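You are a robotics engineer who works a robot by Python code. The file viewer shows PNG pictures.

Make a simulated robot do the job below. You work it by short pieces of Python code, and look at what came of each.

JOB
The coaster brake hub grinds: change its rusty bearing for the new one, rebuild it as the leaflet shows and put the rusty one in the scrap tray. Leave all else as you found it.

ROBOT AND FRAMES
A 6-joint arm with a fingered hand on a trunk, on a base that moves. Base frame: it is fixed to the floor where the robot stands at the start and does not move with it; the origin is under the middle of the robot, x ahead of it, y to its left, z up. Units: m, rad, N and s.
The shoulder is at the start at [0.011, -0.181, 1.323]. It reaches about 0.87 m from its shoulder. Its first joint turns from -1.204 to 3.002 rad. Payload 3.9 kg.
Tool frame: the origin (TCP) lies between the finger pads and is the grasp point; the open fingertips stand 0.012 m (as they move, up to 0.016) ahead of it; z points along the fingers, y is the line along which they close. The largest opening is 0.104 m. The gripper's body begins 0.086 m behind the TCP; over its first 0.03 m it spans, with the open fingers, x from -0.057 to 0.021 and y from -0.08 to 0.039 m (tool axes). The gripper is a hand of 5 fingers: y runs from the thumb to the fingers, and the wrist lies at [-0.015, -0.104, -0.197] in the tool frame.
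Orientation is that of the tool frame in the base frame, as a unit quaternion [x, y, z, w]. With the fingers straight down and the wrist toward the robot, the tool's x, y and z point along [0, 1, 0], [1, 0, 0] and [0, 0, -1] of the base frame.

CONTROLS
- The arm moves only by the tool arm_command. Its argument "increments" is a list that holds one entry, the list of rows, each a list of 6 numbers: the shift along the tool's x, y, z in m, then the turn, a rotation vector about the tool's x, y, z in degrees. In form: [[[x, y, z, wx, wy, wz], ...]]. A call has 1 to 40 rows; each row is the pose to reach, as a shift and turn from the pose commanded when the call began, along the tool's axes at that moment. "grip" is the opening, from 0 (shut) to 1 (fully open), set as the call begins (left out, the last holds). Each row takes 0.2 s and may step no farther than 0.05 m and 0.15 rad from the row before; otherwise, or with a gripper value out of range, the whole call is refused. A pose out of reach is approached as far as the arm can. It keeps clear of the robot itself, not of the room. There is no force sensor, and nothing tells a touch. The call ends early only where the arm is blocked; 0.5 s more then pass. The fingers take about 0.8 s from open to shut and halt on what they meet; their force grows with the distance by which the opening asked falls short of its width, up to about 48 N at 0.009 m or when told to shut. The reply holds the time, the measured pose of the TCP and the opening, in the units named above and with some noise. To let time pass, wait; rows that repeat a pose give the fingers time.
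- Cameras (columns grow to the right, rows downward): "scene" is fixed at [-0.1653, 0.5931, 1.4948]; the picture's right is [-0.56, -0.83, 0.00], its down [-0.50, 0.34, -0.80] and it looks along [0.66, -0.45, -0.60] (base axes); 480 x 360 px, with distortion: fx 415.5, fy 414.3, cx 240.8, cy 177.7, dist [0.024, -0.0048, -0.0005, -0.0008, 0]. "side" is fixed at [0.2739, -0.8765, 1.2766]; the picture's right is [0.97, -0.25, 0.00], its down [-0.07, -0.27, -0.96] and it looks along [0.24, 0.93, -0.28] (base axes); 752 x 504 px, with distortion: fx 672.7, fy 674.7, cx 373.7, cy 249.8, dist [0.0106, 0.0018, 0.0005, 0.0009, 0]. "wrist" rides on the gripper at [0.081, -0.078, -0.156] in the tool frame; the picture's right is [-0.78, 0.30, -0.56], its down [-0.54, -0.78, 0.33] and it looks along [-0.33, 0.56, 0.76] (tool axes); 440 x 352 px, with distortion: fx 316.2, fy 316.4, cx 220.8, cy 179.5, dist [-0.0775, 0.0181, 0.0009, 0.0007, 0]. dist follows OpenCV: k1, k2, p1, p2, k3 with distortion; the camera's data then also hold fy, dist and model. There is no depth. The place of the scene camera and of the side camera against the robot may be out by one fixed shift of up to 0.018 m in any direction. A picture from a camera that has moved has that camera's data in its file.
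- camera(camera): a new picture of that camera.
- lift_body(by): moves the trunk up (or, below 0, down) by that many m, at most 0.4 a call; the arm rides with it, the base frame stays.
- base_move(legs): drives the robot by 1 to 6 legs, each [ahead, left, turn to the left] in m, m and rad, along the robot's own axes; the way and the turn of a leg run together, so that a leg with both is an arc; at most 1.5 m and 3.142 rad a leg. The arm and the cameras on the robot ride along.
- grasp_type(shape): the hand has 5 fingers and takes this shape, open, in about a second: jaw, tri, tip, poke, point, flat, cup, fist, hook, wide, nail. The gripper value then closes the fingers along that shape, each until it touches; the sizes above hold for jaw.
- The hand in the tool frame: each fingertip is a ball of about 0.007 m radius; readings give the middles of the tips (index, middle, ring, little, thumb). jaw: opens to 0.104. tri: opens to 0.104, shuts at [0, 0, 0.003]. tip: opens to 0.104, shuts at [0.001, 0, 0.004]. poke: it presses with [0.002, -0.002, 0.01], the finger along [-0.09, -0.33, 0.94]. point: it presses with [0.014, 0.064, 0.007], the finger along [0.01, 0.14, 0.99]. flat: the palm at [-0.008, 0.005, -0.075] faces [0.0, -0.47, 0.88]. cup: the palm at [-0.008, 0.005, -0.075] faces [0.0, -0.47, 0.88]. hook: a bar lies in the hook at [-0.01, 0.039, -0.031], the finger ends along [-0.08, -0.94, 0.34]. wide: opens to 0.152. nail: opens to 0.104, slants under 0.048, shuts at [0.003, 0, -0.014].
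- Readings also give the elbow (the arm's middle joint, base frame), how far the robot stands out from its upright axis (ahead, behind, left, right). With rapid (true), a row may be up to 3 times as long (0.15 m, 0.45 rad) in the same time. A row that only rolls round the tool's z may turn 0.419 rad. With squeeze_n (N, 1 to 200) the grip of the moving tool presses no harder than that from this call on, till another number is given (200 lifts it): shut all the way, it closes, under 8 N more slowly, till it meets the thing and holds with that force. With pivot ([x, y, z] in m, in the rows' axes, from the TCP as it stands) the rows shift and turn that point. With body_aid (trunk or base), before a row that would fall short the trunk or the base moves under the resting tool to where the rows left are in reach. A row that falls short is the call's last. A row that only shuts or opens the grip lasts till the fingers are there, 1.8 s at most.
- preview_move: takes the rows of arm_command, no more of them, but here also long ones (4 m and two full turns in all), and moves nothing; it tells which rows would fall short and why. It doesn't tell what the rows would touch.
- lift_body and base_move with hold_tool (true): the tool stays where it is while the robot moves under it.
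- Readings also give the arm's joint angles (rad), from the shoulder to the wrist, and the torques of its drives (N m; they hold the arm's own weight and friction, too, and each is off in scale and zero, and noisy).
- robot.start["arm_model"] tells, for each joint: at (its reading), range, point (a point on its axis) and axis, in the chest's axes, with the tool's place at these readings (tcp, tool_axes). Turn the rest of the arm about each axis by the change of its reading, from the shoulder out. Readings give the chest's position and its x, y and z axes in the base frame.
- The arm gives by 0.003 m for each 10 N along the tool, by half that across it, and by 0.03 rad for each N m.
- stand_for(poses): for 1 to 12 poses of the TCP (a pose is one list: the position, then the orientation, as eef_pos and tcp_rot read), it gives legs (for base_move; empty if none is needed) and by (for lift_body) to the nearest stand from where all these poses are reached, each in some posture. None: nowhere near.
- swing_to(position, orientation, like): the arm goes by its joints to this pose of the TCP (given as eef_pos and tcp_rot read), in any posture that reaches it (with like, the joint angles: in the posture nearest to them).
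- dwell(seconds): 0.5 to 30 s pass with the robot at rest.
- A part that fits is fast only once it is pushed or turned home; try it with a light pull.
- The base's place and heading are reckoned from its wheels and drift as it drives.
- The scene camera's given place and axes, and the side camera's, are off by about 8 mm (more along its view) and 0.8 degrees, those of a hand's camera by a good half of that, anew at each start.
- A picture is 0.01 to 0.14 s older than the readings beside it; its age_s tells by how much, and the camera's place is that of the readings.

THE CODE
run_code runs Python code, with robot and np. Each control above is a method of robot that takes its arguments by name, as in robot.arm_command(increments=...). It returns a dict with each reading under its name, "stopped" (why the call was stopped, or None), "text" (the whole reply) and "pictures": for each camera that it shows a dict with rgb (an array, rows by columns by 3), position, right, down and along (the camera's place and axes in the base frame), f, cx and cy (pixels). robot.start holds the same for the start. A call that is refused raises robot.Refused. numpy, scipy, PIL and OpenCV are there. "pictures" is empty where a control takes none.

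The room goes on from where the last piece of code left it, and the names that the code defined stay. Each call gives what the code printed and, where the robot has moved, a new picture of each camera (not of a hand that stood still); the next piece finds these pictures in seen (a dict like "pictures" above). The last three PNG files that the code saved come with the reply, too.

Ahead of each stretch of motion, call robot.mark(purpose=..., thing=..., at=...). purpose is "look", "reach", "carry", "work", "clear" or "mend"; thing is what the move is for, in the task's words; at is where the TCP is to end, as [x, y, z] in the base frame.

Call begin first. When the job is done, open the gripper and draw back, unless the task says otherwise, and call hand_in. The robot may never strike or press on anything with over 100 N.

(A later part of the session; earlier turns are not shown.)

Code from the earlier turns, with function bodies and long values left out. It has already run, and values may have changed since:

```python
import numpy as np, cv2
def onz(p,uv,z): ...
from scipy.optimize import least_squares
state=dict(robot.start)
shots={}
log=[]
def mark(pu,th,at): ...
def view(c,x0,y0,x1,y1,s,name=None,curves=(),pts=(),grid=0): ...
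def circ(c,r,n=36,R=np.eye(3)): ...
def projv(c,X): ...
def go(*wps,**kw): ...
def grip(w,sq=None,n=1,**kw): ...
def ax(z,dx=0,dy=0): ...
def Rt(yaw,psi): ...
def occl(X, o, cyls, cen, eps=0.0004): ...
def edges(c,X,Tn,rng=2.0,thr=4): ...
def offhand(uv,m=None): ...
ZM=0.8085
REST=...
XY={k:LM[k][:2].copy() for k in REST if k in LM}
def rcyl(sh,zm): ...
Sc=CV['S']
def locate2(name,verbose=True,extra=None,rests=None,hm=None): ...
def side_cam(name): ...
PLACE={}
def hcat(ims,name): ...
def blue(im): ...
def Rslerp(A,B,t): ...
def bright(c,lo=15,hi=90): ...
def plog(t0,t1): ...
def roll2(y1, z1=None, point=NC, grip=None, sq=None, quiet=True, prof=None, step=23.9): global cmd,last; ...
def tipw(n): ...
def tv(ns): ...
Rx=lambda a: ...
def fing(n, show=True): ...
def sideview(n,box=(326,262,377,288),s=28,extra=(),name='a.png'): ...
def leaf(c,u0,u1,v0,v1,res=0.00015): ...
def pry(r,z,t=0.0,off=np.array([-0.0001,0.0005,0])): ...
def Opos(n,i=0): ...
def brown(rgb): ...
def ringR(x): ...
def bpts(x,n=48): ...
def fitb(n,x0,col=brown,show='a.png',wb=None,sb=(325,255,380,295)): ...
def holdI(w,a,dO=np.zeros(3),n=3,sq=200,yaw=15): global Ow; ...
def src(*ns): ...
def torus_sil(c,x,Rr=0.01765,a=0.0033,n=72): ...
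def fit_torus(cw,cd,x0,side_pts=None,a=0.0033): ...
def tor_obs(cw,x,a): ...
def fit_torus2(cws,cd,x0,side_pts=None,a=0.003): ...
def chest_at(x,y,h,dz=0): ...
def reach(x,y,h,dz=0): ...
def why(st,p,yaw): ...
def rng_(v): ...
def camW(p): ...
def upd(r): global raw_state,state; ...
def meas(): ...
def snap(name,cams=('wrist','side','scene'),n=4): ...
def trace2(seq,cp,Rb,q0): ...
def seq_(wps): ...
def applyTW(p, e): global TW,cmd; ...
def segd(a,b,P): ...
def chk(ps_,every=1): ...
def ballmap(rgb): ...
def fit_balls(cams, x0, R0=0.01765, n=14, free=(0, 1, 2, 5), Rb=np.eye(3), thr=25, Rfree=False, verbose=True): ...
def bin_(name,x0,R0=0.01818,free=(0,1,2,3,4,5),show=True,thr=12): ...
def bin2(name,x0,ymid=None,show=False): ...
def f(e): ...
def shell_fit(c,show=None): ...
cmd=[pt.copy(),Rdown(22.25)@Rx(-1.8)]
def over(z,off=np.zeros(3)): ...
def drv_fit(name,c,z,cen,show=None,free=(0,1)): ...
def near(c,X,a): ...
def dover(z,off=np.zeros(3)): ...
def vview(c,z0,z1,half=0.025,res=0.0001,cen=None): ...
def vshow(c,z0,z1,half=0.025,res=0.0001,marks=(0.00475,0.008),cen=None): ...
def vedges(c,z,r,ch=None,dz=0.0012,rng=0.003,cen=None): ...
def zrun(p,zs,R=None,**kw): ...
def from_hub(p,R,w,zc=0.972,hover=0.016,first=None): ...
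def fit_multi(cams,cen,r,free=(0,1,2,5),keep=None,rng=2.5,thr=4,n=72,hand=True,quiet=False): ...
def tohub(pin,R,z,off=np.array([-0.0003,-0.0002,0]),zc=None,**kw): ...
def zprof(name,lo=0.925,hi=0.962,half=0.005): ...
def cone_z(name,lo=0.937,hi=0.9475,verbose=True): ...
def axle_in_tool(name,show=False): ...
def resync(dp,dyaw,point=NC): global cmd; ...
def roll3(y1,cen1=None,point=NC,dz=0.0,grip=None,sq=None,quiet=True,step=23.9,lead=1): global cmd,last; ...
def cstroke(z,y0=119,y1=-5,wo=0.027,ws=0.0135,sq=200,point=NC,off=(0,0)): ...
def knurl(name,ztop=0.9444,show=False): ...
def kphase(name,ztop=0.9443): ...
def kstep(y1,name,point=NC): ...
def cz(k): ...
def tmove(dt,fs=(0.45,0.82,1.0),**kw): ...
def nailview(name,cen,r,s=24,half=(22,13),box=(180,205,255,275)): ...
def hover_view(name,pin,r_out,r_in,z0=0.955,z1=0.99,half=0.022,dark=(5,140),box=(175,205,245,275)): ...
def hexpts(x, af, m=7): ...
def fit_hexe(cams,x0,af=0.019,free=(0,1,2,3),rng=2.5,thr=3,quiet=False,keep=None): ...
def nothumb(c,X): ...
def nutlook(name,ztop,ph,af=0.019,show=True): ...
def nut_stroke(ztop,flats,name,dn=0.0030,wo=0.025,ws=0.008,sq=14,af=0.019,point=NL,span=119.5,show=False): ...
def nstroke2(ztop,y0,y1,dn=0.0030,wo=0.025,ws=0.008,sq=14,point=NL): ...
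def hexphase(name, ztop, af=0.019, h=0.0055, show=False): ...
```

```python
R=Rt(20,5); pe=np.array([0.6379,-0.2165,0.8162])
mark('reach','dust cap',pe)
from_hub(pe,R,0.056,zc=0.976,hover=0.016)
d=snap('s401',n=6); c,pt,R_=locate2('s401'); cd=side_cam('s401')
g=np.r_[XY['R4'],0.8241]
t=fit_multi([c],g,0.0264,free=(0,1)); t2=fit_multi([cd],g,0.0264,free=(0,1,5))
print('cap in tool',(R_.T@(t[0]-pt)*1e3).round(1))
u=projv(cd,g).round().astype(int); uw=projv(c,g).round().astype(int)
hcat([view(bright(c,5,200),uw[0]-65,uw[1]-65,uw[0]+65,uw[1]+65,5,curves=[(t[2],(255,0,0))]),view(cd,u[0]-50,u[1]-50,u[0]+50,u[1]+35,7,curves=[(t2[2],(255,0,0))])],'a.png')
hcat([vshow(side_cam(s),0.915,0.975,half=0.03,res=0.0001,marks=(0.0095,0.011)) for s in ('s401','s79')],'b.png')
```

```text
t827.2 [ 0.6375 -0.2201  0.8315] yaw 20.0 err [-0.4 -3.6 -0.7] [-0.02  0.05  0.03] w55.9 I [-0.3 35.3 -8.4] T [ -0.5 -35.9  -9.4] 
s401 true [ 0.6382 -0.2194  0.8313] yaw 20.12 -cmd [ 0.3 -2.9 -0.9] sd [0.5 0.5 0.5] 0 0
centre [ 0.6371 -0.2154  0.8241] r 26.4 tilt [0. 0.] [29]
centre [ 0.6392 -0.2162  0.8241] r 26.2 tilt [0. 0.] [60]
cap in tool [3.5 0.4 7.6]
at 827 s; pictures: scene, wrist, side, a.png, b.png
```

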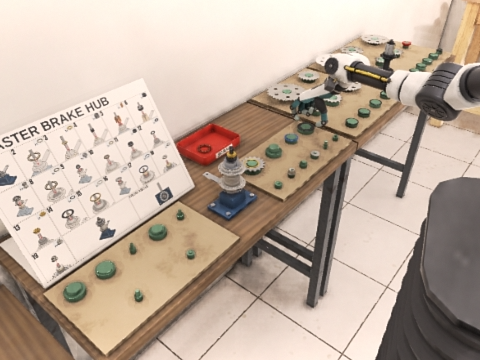

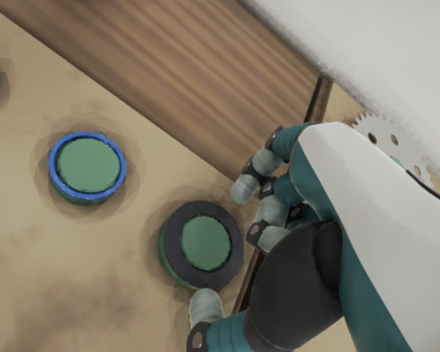

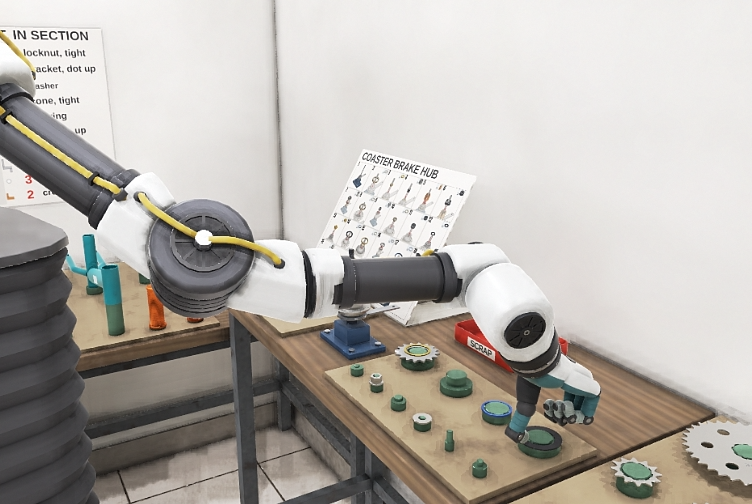

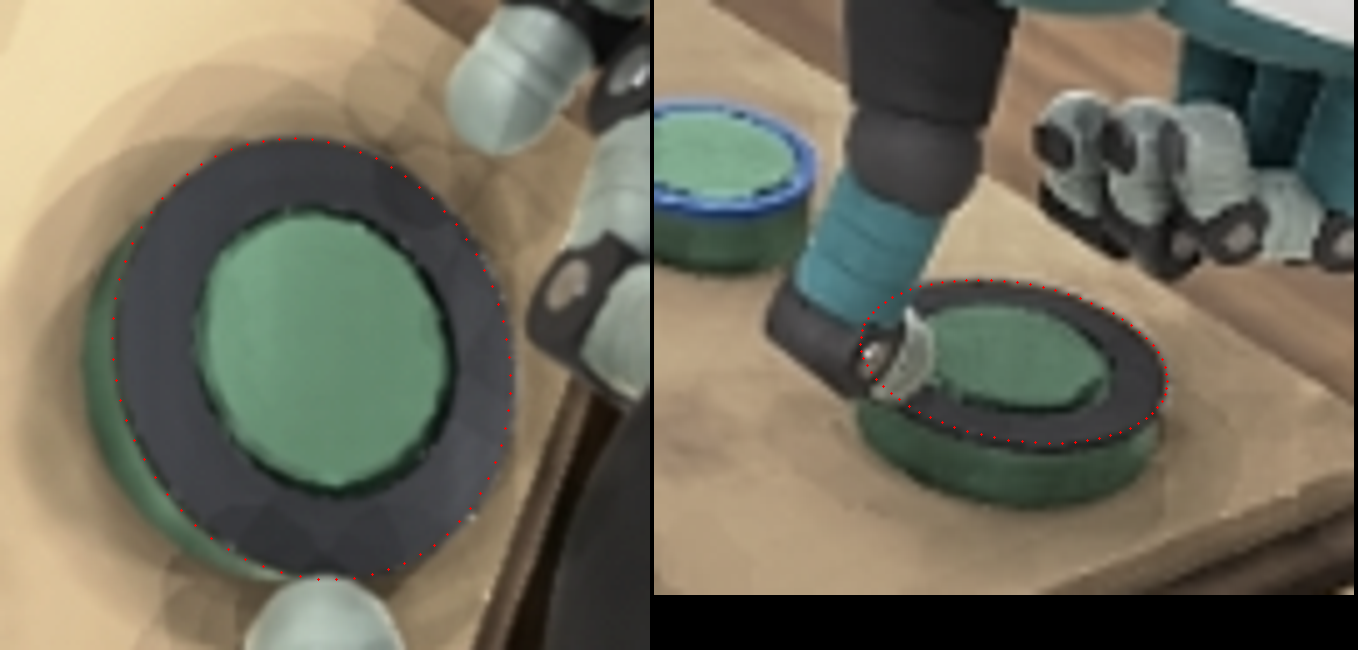

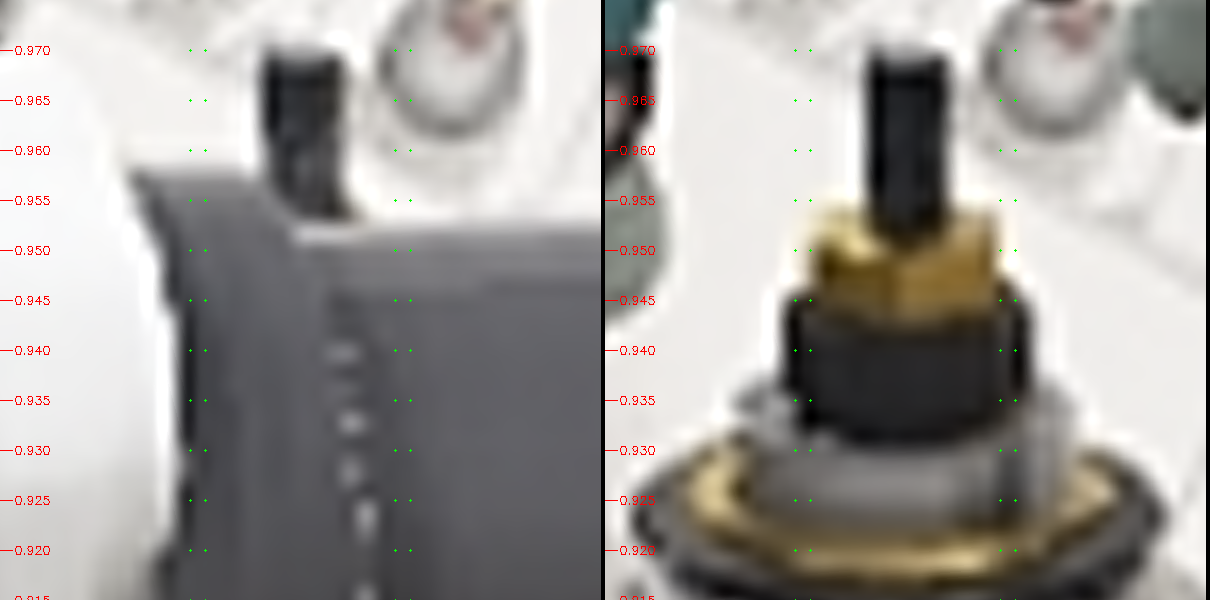

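```python
cmd[0]=cmd[0]+np.array([-0.001,-0.0042,0.0]); print(cmd[0])
t=fit_multi([c],g,0.0264,free=(0,1,2)); print('cap in tool',(R_.T@(t[0]-pt)*1e3).round(1))
tb=fit_multi([c],np.r_[XY['R4'],0.8237],0.0156,free=(0,1,5)); 
tb=fit_multi([cd],np.r_[XY['R4'],0.8237],0.0156,free=(0,1,5)); 
g3=np.r_[XY['R3'],0.8245]
t3=fit_multi([c],g3,0.0165,free=(0,1,5)); t3=fit_multi([cd],g3,0.0165,free=(0,1,5))
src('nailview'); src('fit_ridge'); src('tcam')
print(np.array(state['fingertips'])*1e3)
```

```text
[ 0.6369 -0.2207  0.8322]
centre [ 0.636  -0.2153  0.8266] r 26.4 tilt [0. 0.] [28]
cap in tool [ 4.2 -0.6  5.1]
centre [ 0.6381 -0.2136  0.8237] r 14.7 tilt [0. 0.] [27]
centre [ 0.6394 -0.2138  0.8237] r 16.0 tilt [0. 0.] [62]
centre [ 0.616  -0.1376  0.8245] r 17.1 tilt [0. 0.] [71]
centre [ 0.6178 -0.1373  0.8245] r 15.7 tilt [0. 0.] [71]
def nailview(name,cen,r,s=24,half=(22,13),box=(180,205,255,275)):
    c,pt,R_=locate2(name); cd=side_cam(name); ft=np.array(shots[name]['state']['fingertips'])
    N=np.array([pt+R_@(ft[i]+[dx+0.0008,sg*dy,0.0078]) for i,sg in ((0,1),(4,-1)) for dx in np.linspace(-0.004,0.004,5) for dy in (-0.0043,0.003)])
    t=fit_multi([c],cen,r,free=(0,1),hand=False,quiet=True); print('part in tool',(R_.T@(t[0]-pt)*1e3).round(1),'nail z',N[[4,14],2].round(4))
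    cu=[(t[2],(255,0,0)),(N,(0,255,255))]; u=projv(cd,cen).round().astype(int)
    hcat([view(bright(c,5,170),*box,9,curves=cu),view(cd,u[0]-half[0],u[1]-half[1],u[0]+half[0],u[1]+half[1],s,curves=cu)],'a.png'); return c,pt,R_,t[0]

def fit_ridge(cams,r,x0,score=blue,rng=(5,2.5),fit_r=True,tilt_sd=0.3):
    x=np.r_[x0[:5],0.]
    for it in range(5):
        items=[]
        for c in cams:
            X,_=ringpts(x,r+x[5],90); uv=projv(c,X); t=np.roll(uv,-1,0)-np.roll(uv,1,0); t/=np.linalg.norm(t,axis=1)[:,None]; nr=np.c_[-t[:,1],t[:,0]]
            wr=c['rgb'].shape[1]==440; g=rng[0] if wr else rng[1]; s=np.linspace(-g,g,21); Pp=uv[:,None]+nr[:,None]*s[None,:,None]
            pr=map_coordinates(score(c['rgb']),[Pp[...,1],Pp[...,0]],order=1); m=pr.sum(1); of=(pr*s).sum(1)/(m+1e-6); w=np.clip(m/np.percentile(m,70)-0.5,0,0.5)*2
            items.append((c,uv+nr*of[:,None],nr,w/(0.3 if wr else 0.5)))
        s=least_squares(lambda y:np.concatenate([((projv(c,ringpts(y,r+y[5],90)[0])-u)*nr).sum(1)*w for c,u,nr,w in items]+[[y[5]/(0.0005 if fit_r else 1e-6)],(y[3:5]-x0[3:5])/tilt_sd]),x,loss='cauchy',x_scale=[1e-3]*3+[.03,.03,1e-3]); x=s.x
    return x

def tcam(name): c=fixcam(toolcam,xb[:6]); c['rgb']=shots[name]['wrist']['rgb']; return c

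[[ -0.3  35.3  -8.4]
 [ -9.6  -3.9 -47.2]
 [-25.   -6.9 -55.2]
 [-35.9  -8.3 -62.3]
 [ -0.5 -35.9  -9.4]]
at 827 s; pictures: none, as the robot has not moved
```

```python
dt=np.array([0.0025,0.0007,0.0152])
mark('reach','dust cap',cmd[0]+cmd[1]@dt)
tmove(dt)
grip(0.042,8)
d=snap('s402',n=6); c,pt,R_,pc=nailview('s402',np.r_[0.6375,-0.2150,0.8241],0.0264,s=9,half=(40,28),box=(165,170,275,290))
```

```text
t828.3 [ 0.6385 -0.2167  0.8179] yaw 20.1 err [2.2 0.1 0.7] [-0.11  0.04  0.08] w55.9 I [-0.3 35.3 -8.4] T [ -0.5 -35.9  -9.4] 
t829.7 [ 0.6384 -0.2169  0.8177] yaw 20.1 err [ 2.1 -0.   0.4] [-0.11  0.07  0.08] w45.8 I [  0.3  31.3 -14.2] T [  2.2 -30.9 -13.2] 
s402 true [ 0.6386 -0.2163  0.8177] yaw 20.10 -cmd [2.4 0.6 0.5] sd [0.5 0.5 0.5] 0 0
part in tool [ 1.3  0.2 -6.3] nail z [0.8241 0.8235]
at 830 s; pictures: scene, wrist, side, a.png
```

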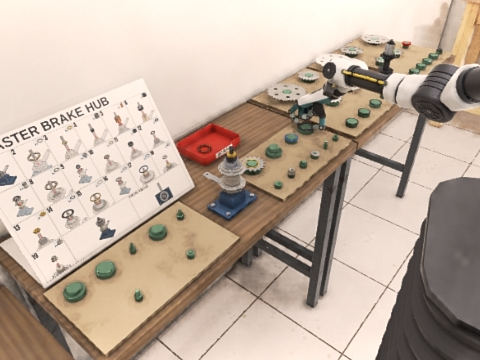

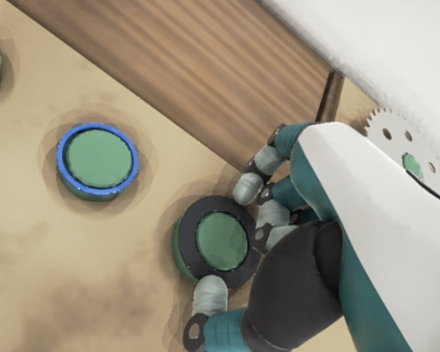

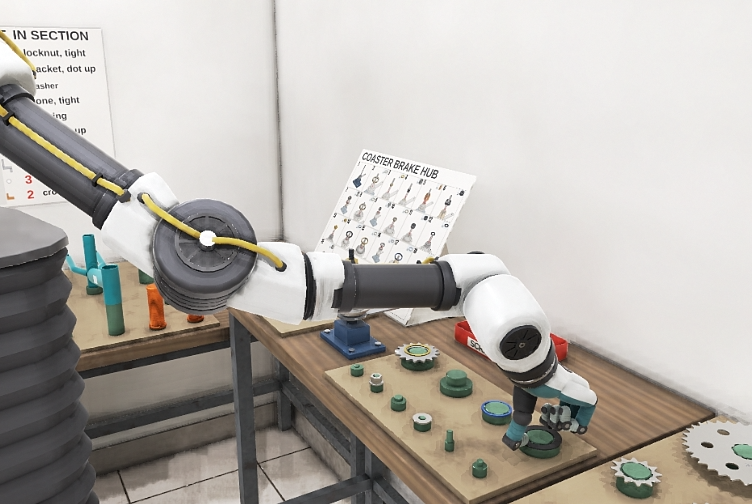

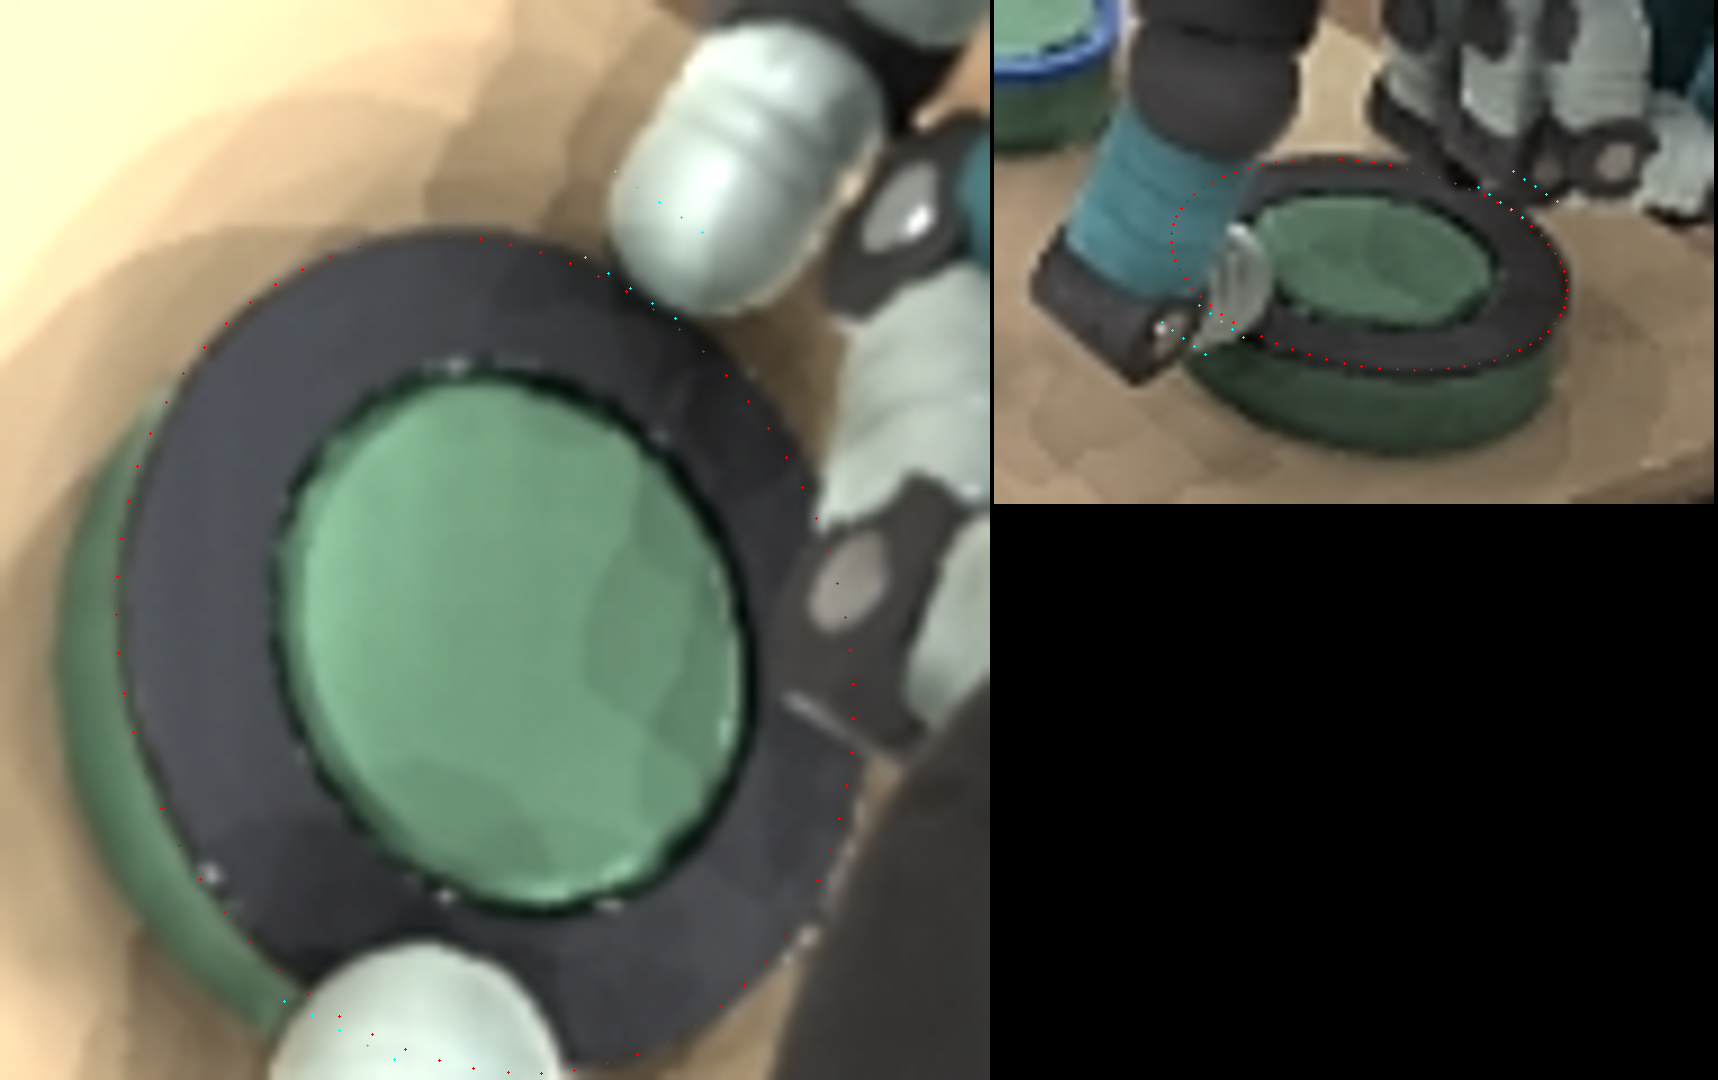

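```python
mark('carry','dust cap',ax(0.917))
p=cmd[0].copy(); zrun(p,[p[2]+0.004,p[2]+0.012,p[2]+0.024])
d=snap('s403',n=6); c,pt,R_=locate2('s403'); cd=side_cam('s403')
g=pt+R_@np.array([0.001,0,-0.0075])
t=fit_multi([c],g,0.0264,free=(0,1,2,3,4)); print('cap in tool',(R_.T@(t[0]-pt)*1e3).round(1))
t2=fit_multi([c],g,0.0176,free=(0,1,2,3,4)); print('cap hole in tool',(R_.T@(t2[0]-pt)*1e3).round(1))
t3=fit_multi([cd],g,0.0264,free=(0,1,3,4))
u=projv(cd,g).round().astype(int)
hcat([view(bright(c,5,170),165,170,275,290,7,curves=[(t[2],(255,0,0)),(t2[2],(0,255,255))]),view(cd,u[0]-40,u[1]-28,u[0]+40,u[1]+28,10,curves=[(t3[2],(255,0,0))])],'a.png')
```

```text
t830.7 [ 0.6371 -0.2153  0.8415] yaw 20.0 err [0.8 1.6 0.2] [-0.04  0.09 -0.02] w46.0 I [  0.3  31.3 -14.2] T [  2.2 -30.9 -13.2] 
s403 true [ 0.6367 -0.2153  0.8415] yaw 20.05 -cmd [0.4 1.5 0.2] sd [0.5 0.5 0.5] 0 0
centre [ 0.6358 -0.2143  0.8489] r 26.4 tilt [ 4.4 -3.2] [20]
cap in tool [ 1.9 -0.5 -7.3]
centre [ 0.636  -0.215   0.8488] r 17.6 tilt [-0.8 -1.3] [6]
cap hole in tool [ 1.1 -0.6 -7.2]
centre [ 0.6376 -0.2179  0.8491] r 26.4 tilt [ 1.4 -2.2] [57]
at 831 s; pictures: scene, wrist, side, a.png
```

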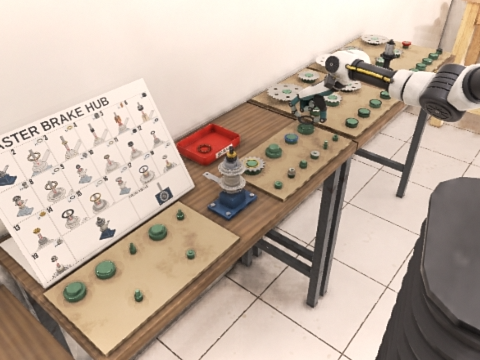

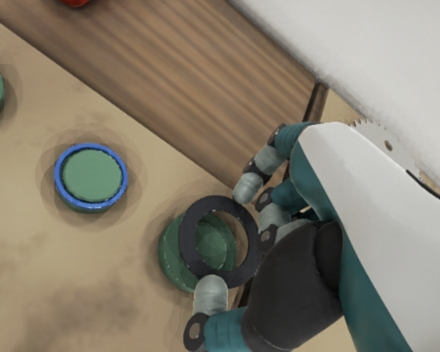

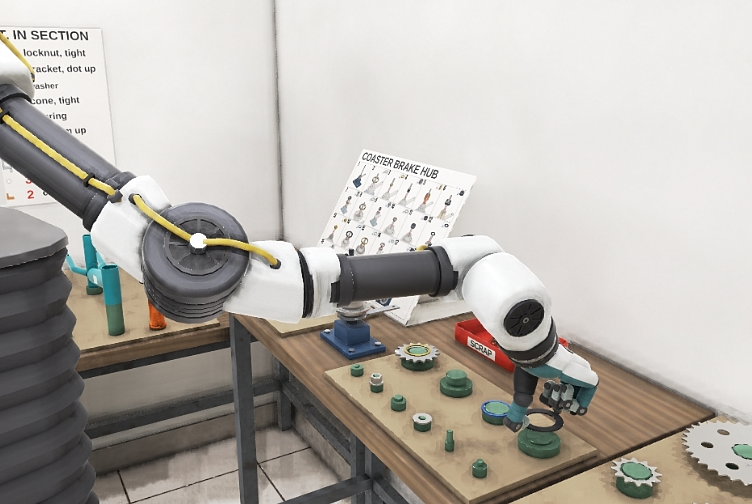

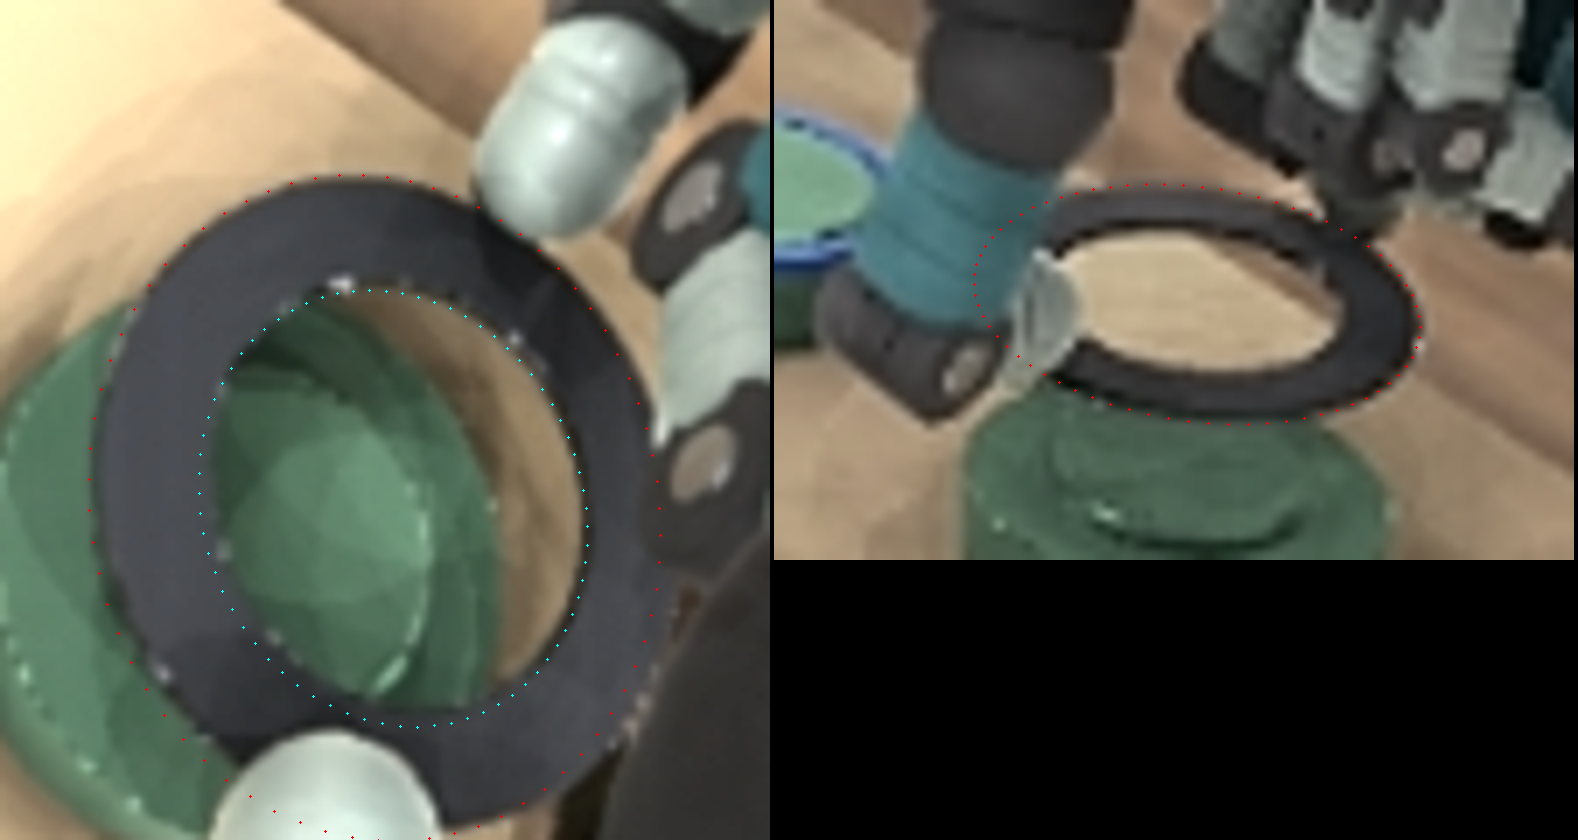

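```python
def tohub2(pin,R,zc,zend,off=np.array([0.0003,0.0,0]),step=0.014,**kw):
    pe=np.r_[(ax(0)-R@pin)[:2],zend]-off; p0=cmd[0].copy(); v=p0[:2]-pe[:2]; L=np.linalg.norm(v); v/=L
    return go((p0+np.r_[-v*0.012,0.025],cmd[1],0.028),(np.r_[pe[:2]+v*0.075,zc+0.002],Rslerp(cmd[1],R,0.8),0.04),(np.r_[pe[:2]+v*0.015,zc+0.002],R,0.03),(np.r_[pe[:2]+v*0.002,zc],R,0.015),(np.r_[pe[:2],zc-0.005],R,0.01),(pe,R,step),**kw)
pin=np.array([0.0016,-0.0004,-0.0075])
tohub2(pin,Rt(20,5),0.974,0.9345)
d=snap('s404',n=8); c,pt,R_=locate2('s404'); cd=side_cam('s404'); sc=dict(Sc); sc['rgb']=d['scene']['rgb']
g=pt+R_@pin
t=fit_multi([c],g,0.0264,free=(0,1,3,4)); print('cap in tool',(R_.T@(t[0]-pt)*1e3).round(1),'-ax',((t[0]-ax(0))[:2]*1e3).round(2))
t3=fit_multi([cd,sc],g-[0,0,0.0015],0.0264,free=(0,1,2,3,4))
hcat([view(bright(c,5,170),165,170,275,290,6,curves=[(t[2],(255,0,0)),(circ(ax(0.934),0.0172,60),(0,255,255))]),vshow(cd,0.905,0.975,half=0.035,res=0.0001,marks=(0.0172,0.0264)),vshow(sc,0.905,0.975,half=0.035,res=0.0001,marks=(0.0172,0.0264))],'a.png')
```

```text
t834.5 [0.4888 0.1638 0.934 ] yaw 20.2 err [-0.7  0.7 -0.5] [-0.05  0.15  0.23] w41.3 I [  0.3  28.5 -13.8] T [  0.6 -29.9 -15.2] 
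s404 true [0.4897 0.165  0.9338] yaw 20.12 -cmd [ 0.2  1.8 -0.7] sd [0.23 0.18 0.26] 16 2
centre [0.4918 0.1665 0.9414] r 26.4 tilt [-22.6  -5.1] [14]
cap in tool [ 1.4  2.4 -7.5] -ax [2.68 2.59]
centre [0.485  0.1617 0.9415] r 26.4 tilt [ 5.5 -0.2] [58, 53]
at 835 s; pictures: scene, wrist, side
```

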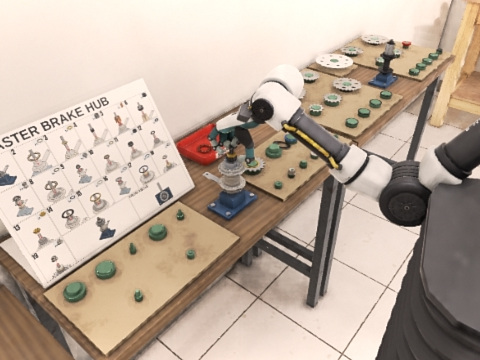

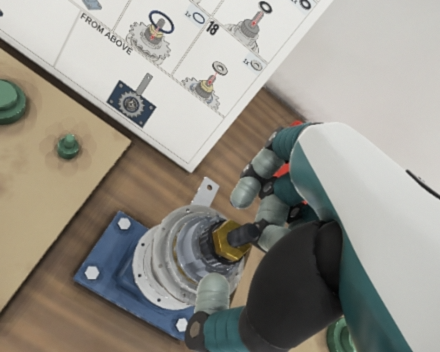

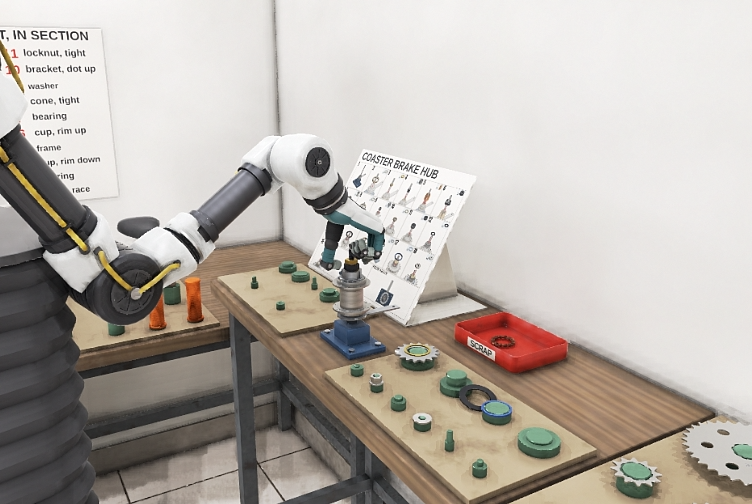

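```python
d=snap('s405',n=10); cd=side_cam('s405'); sc=dict(Sc); sc['rgb']=d['scene']['rgb']
hcat([view(cd,430,360,530,435,10,grid=10),view(sc,255,115,315,170,13,grid=10)],'a.png')
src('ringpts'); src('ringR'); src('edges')
```

```text
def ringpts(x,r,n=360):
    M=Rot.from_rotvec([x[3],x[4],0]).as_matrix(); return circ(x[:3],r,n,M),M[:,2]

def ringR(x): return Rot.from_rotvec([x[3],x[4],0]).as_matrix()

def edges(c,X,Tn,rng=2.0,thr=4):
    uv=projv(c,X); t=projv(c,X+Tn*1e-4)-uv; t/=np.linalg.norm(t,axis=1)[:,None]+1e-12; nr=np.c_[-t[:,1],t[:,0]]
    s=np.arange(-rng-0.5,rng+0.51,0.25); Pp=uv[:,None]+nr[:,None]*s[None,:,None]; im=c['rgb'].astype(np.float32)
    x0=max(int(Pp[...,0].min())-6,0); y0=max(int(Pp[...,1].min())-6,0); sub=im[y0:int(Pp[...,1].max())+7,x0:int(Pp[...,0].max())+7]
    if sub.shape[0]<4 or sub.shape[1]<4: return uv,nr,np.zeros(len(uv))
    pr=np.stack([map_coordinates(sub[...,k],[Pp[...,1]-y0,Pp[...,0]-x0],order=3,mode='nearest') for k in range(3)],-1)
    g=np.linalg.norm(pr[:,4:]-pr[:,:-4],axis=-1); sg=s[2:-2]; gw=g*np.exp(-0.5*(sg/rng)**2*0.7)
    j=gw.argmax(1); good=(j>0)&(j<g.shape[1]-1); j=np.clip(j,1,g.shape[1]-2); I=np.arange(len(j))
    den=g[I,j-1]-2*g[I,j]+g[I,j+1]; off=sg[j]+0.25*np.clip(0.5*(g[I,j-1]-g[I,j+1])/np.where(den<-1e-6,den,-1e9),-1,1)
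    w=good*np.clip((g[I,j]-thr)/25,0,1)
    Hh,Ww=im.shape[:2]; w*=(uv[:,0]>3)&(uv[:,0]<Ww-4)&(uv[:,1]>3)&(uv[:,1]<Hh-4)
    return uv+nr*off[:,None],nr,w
at 835 s; pictures: a.png
```

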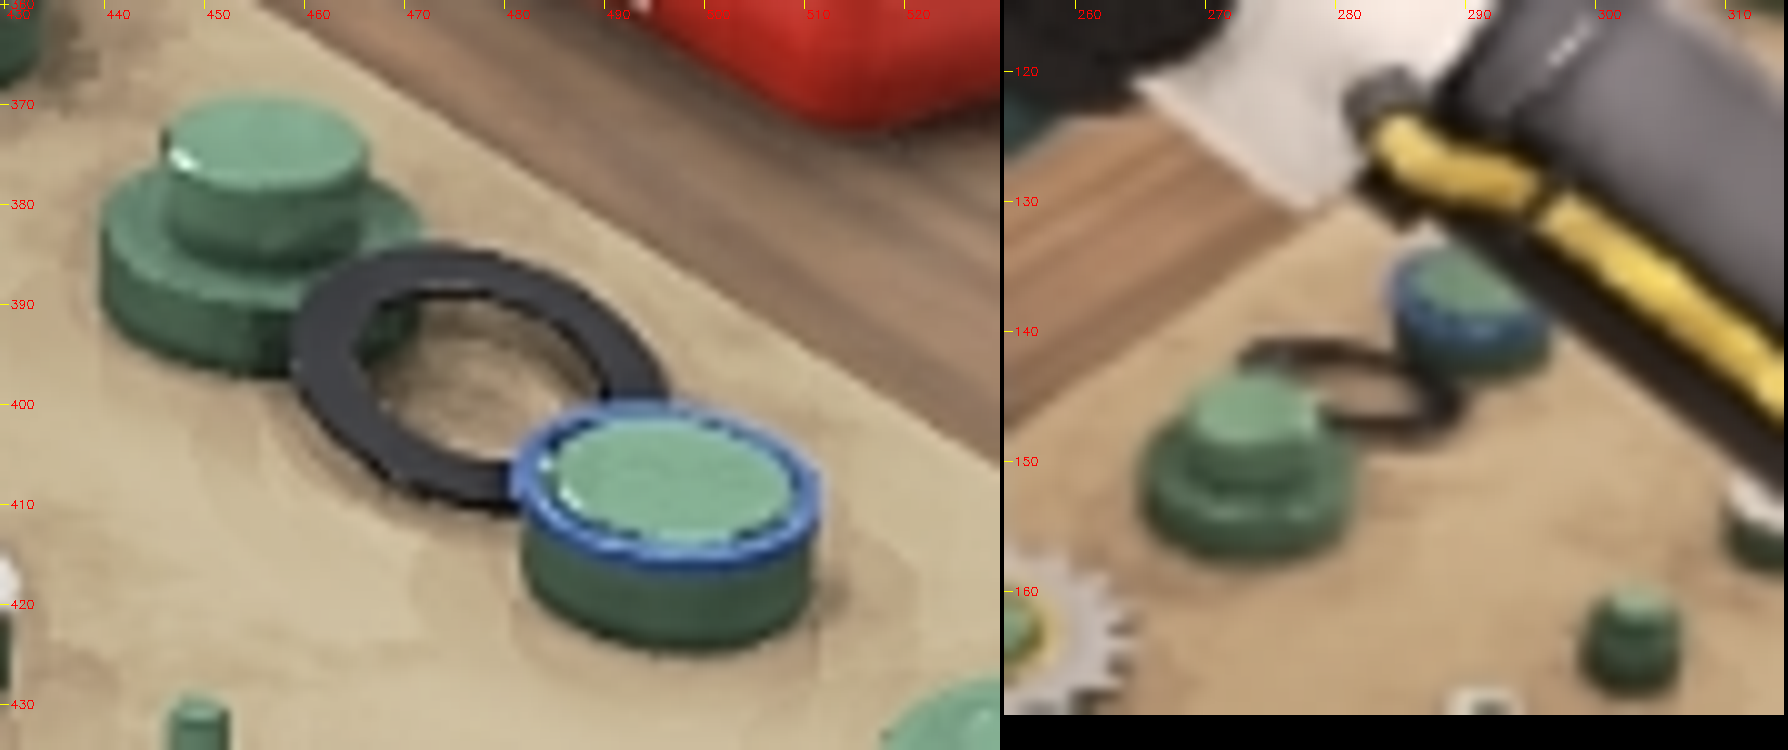

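```python
def annulus_sil(x,c,ro,ri,th,n=72):
    # silhouette points of a thick ring (centre = mid plane)
    M=ringR(x); a=np.linspace(0,2*np.pi,n,endpoint=False); e=np.c_[np.cos(a),np.sin(a),0*a]@M.T; T=np.c_[-np.sin(a),np.cos(a),0*a]@M.T; nz=M[:,2]
    v=c['position']-x[:3]; s=np.sign(nz@v); near=(e@v>0)
    O=x[:3]+ro*e+np.where(near,-1,1)[:,None]*s*th/2*nz; I=x[:3]+ri*e+np.where(near,1,-1)[:,None]*s*th/2*nz
    return np.r_[O,I],np.r_[T,T]
def fit_ann(cams,x0,ro,ri,th,free=(0,1,2,3,4),keep=None,rng=2.0,thr=6,quiet=False,prior=(0.005,0.005,0.005,0.2,0.2,0.001,0.001),hand=False):
    x0=np.r_[x0[:5],0,0.]; x=x0.copy(); fr=list(free)
    for it in range(5):
        ob=[]
        for c in cams:
            X,Tn=annulus_sil(x,c,ro+x[5],ri+x[6],th); u,nr,w=edges(c,X,Tn,rng if it<3 else 1.2,thr)
            if hand and c['rgb'].shape[1]==440: w=w*offhand(projv(c,X))
            if keep is not None: w=w*keep(c,X)
            ob.append((u,nr,w))
        def f(y):
            z=x.copy(); z[fr]=y
            return np.concatenate([((projv(c,annulus_sil(z,c,ro+z[5],ri+z[6],th)[0])-u)*nr).sum(1)*w/0.3 for c,(u,nr,w) in zip(cams,ob)]+[(z-x0)/prior])
        s=least_squares(f,x[fr],loss='cauchy',x_scale=np.array([1e-3]*3+[.02,.02,1e-3,1e-3])[fr]); x[fr]=s.x
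    n=ringR(x)[:,2]
    if not quiet: print('centre',x[:3].round(4),'normal',n.round(3),'tilt %.1f toward %.0f'%(np.degrees(np.arccos(n[2])),np.degrees(np.arctan2(n[1],n[0]))),'r',((np.array([ro,ri])+x[5:])*1e3).round(1),[round(o[2].sum()) for o in ob])
    return x,[annulus_sil(x,c,ro+x[5],ri+x[6],th)[0] for c in cams]
p0=onz(cd,(477.5,397.5),0.8165); print(p0)
def kp(c,X):
    uv=projv(c,X); out=np.ones(len(X))
    for k in ('R2','R3'):
        out*=~occl(X,c['position'],rcyl(REST[k],ZM),XY[k])
    return out
x,cv=fit_ann([cd,sc],np.r_[np.ravel(p0)[:3],0.22,0.03],0.0264,0.0174,0.003,keep=kp)
x,cv=fit_ann([cd,sc],x,0.0264,0.0174,0.003,keep=kp,free=(0,1,2,3,4,5,6))
hcat([view(cd,445,370,515,425,14,curves=[(cv[0],(255,0,0))]),view(sc,262,130,298,160,22,curves=[(cv[1],(255,0,0))])],'a.png'); xcap=x
```

```text
[ 0.6103 -0.0924  0.8165]
centre [ 0.6103 -0.092   0.8164] normal [ 0.056 -0.258  0.965] tilt 15.3 toward -78 r [26.4 17.4] [111, 118]
centre [ 0.6105 -0.0918  0.8163] normal [ 0.065 -0.248  0.967] tilt 14.9 toward -75 r [26.5 18.1] [110, 117]
at 835 s; pictures: a.png
```

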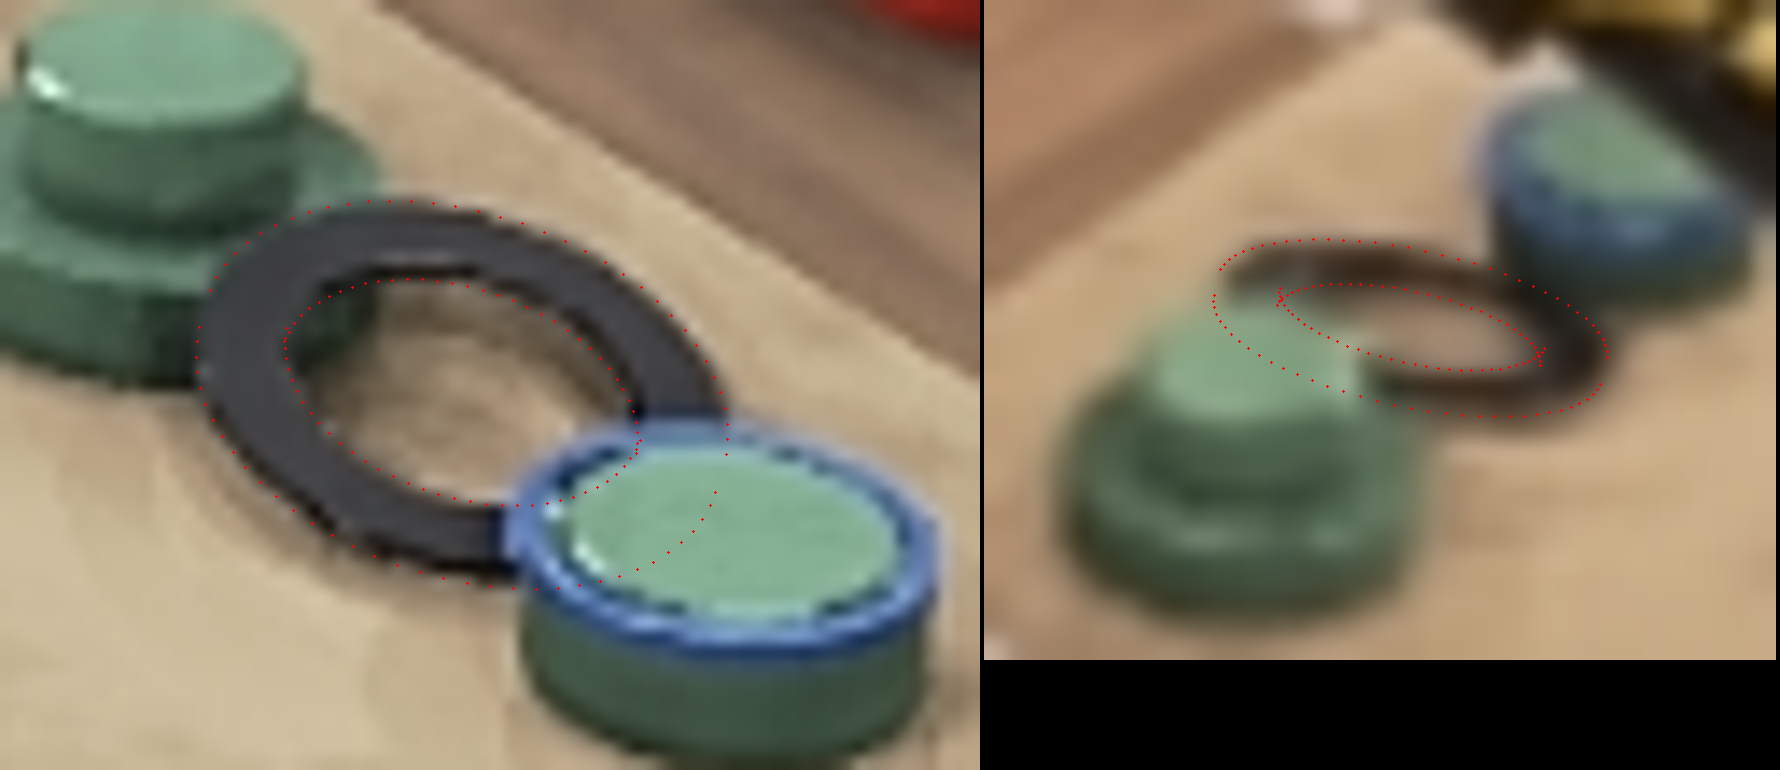

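```python
ncap=ringR(xcap)[:,2]; top=np.r_[xcap[:2],0.8170]+0.0015*ncap
R=Rt(15,19); pin=np.array([0.0012,-0.0003,-0.0090]); pe=top-R@pin-np.array([0.0015,0.0003,0.0003])
print(pe, R[:,2], ncap)
mark('mend','dust cap',pe)
p0=cmd[0].copy(); ph=pe-R[:,2]*0.015; v=ph[:2]-p0[:2]; v/=np.linalg.norm(v)
go((np.r_[p0[:2],0.968],cmd[1],0.02),(np.r_[p0[:2]+v*0.02,0.977],cmd[1],0.025),(np.r_[p0[:2]+v*0.075,0.970],Rslerp(cmd[1],R,0.4),0.04),(ph-R[:,2]*0.025+np.r_[-v*0.008,0],R,0.047),(ph,R,0.016),grip=0.055,sq=200)
d=snap('s406',n=6); c,pt,R_=locate2('s406'); cd=side_cam('s406')
x,cv=fit_ann([c],xcap,0.0265,0.0178,0.003,free=(0,1,2),hand=True,prior=(0.005,0.005,0.001,0.2,0.2,0.001,0.001))
print('cap top in tool',(R_.T@(x[:3]+0.0015*ncap-pt)*1e3).round(1))
ft=np.array(state['fingertips']); N=np.array([pt+R_@(ft[i]+[dx+0.0008,sg*dy,0.0078]) for i,sg in ((0,1),(4,-1)) for dx in np.linspace(-0.004,0.004,5) for dy in (-0.0043,0.003)])
hcat([view(bright(c,5,200),140,180,270,310,6,curves=[(cv[0],(255,0,0))]),view(cd,440,350,520,420,11,curves=[(N,(0,255,255))])],'a.png')
```

```text
[ 0.6089 -0.0907  0.8092] [-0.0843  0.3145 -0.9455] [ 0.0649 -0.2483  0.9665]
t837.6 [ 0.6112 -0.0916  0.8234] yaw 15.2 err [ 1.   3.8 -0. ] [ 0.03 -0.32  0.16] w55.0 I [-0.6 34.  -9.2] T [ -0.8 -35.2  -9.6] 
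s406 true [ 0.6121 -0.0911  0.8227] yaw 15.27 -cmd [ 1.9  4.3 -0.7] sd [0.17 0.13 0.41] 0 1
centre [ 0.6123 -0.0917  0.8134] normal [ 0.065 -0.248  0.967] tilt 14.9 toward -75 r [26.5 17.8] [27]
cap top in tool [-3.5 -0.   7.1]
at 838 s; pictures: scene, wrist, side, a.png
```

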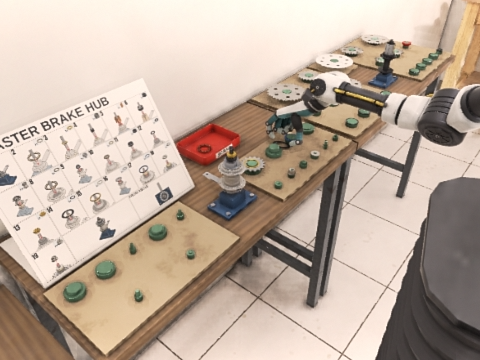

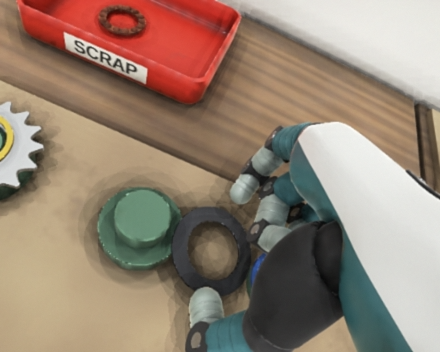

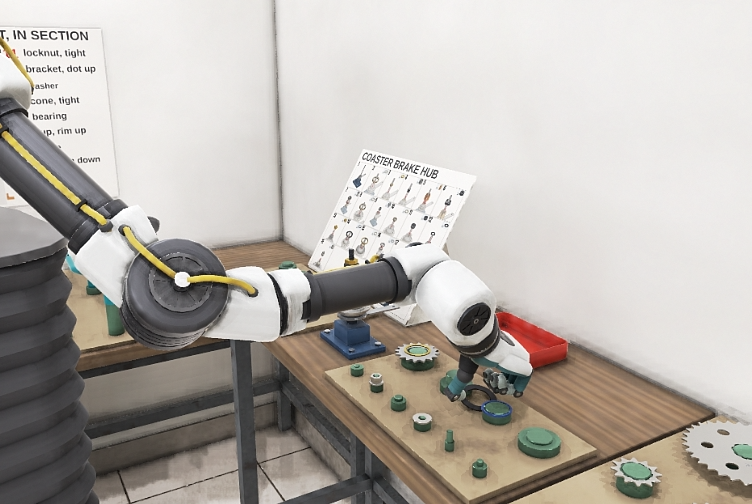

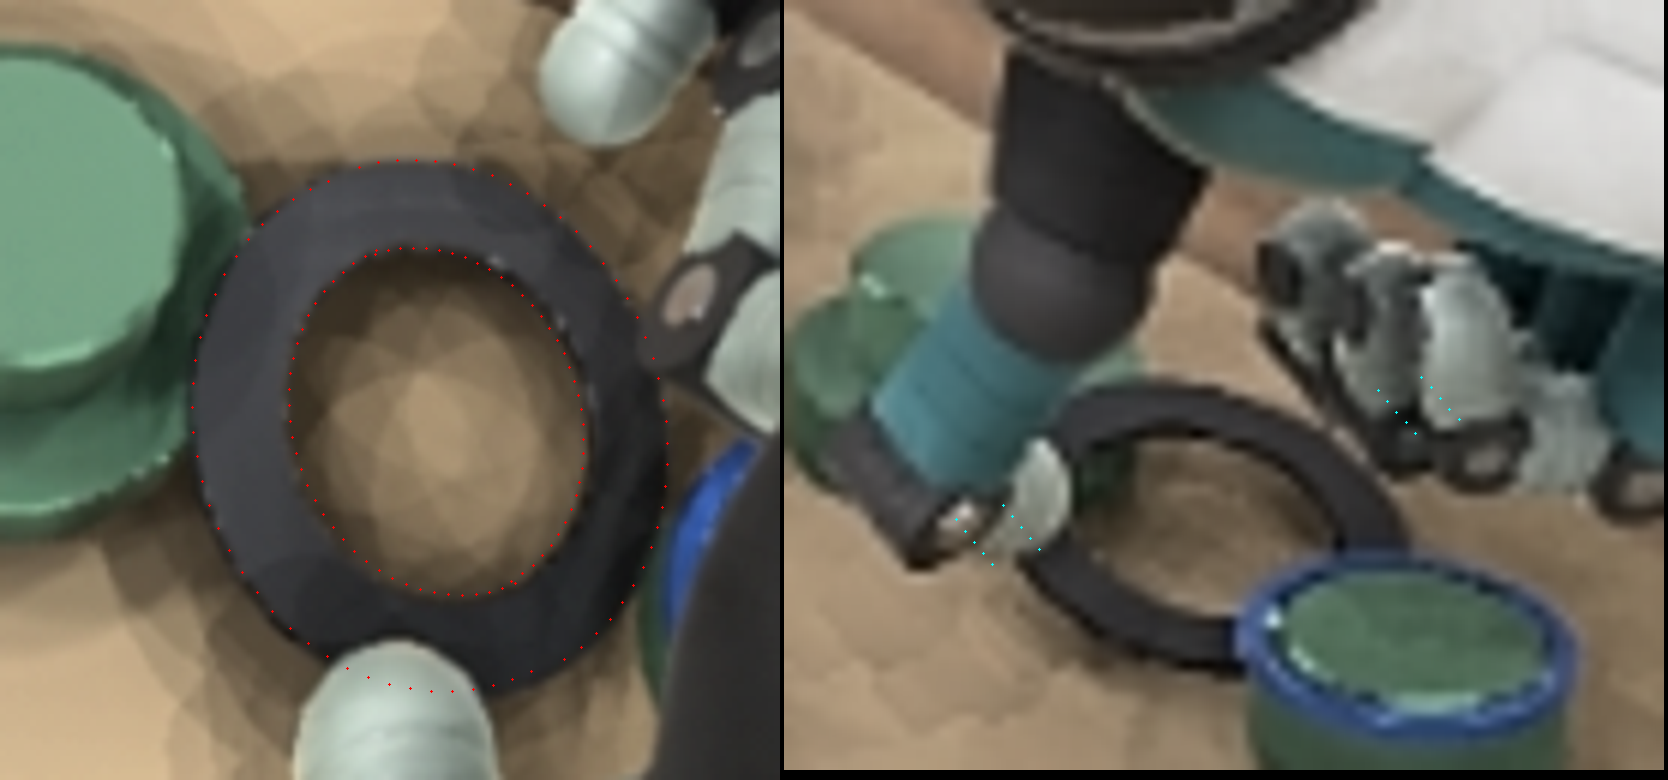

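```python
x0=xcap.copy(); x0[2]=0.8168
x,cv=fit_ann([c],x0,0.0265,0.0178,0.003,free=(0,1),hand=False,keep=lambda c,X:(projv(c,X)[:,1]<284)&(projv(c,X)[:,0]<245))
print('cap top in tool',(R_.T@(x[:3]+0.0015*ncap-pt)*1e3).round(1))
x,cv=fit_ann([c],x0,0.0265,0.0178,0.003,free=(0,1,2),hand=False,keep=lambda c,X:(projv(c,X)[:,1]<284)&(projv(c,X)[:,0]<245))
print('cap top in tool',(R_.T@(x[:3]+0.0015*ncap-pt)*1e3).round(1))
x,cv=fit_ann([c],x0,0.0265,0.0178,0.003,free=(0,1,3,4,5,6),hand=False,keep=lambda c,X:(projv(c,X)[:,1]<284)&(projv(c,X)[:,0]<245))
print('cap top in tool',(R_.T@(x[:3]+0.0015*ncap-pt)*1e3).round(1))
x,cv=fit_ann([cd],x0,0.0265,0.0178,0.003,free=(0,1,3,4),keep=kp)
print(meas()[0], state['eef_pos'])
```

```text
centre [ 0.6107 -0.0918  0.8168] normal [ 0.065 -0.248  0.967] tilt 14.9 toward -75 r [26.5 17.8] [68]
cap top in tool [-2.1 -1.6  4. ]
centre [ 0.6116 -0.0919  0.815 ] normal [ 0.065 -0.248  0.967] tilt 14.9 toward -75 r [26.5 17.8] [65]
cap top in tool [-3.  -0.7  5.6]
centre [ 0.6108 -0.0917  0.8168] normal [ 0.053 -0.258  0.965] tilt 15.3 toward -78 r [26.  17.8] [66]
cap top in tool [-2.1 -1.5  4. ]
centre [ 0.6103 -0.0929  0.8168] normal [ 0.061 -0.25   0.966] tilt 14.9 toward -76 r [26.5 17.8] [101]
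[ 0.6112 -0.0916  0.8234] [np.float64(0.6117082263609139), np.float64(-0.09201477227133652), np.float64(0.8223)]
at 838 s; pictures: none, as the robot has not moved
```

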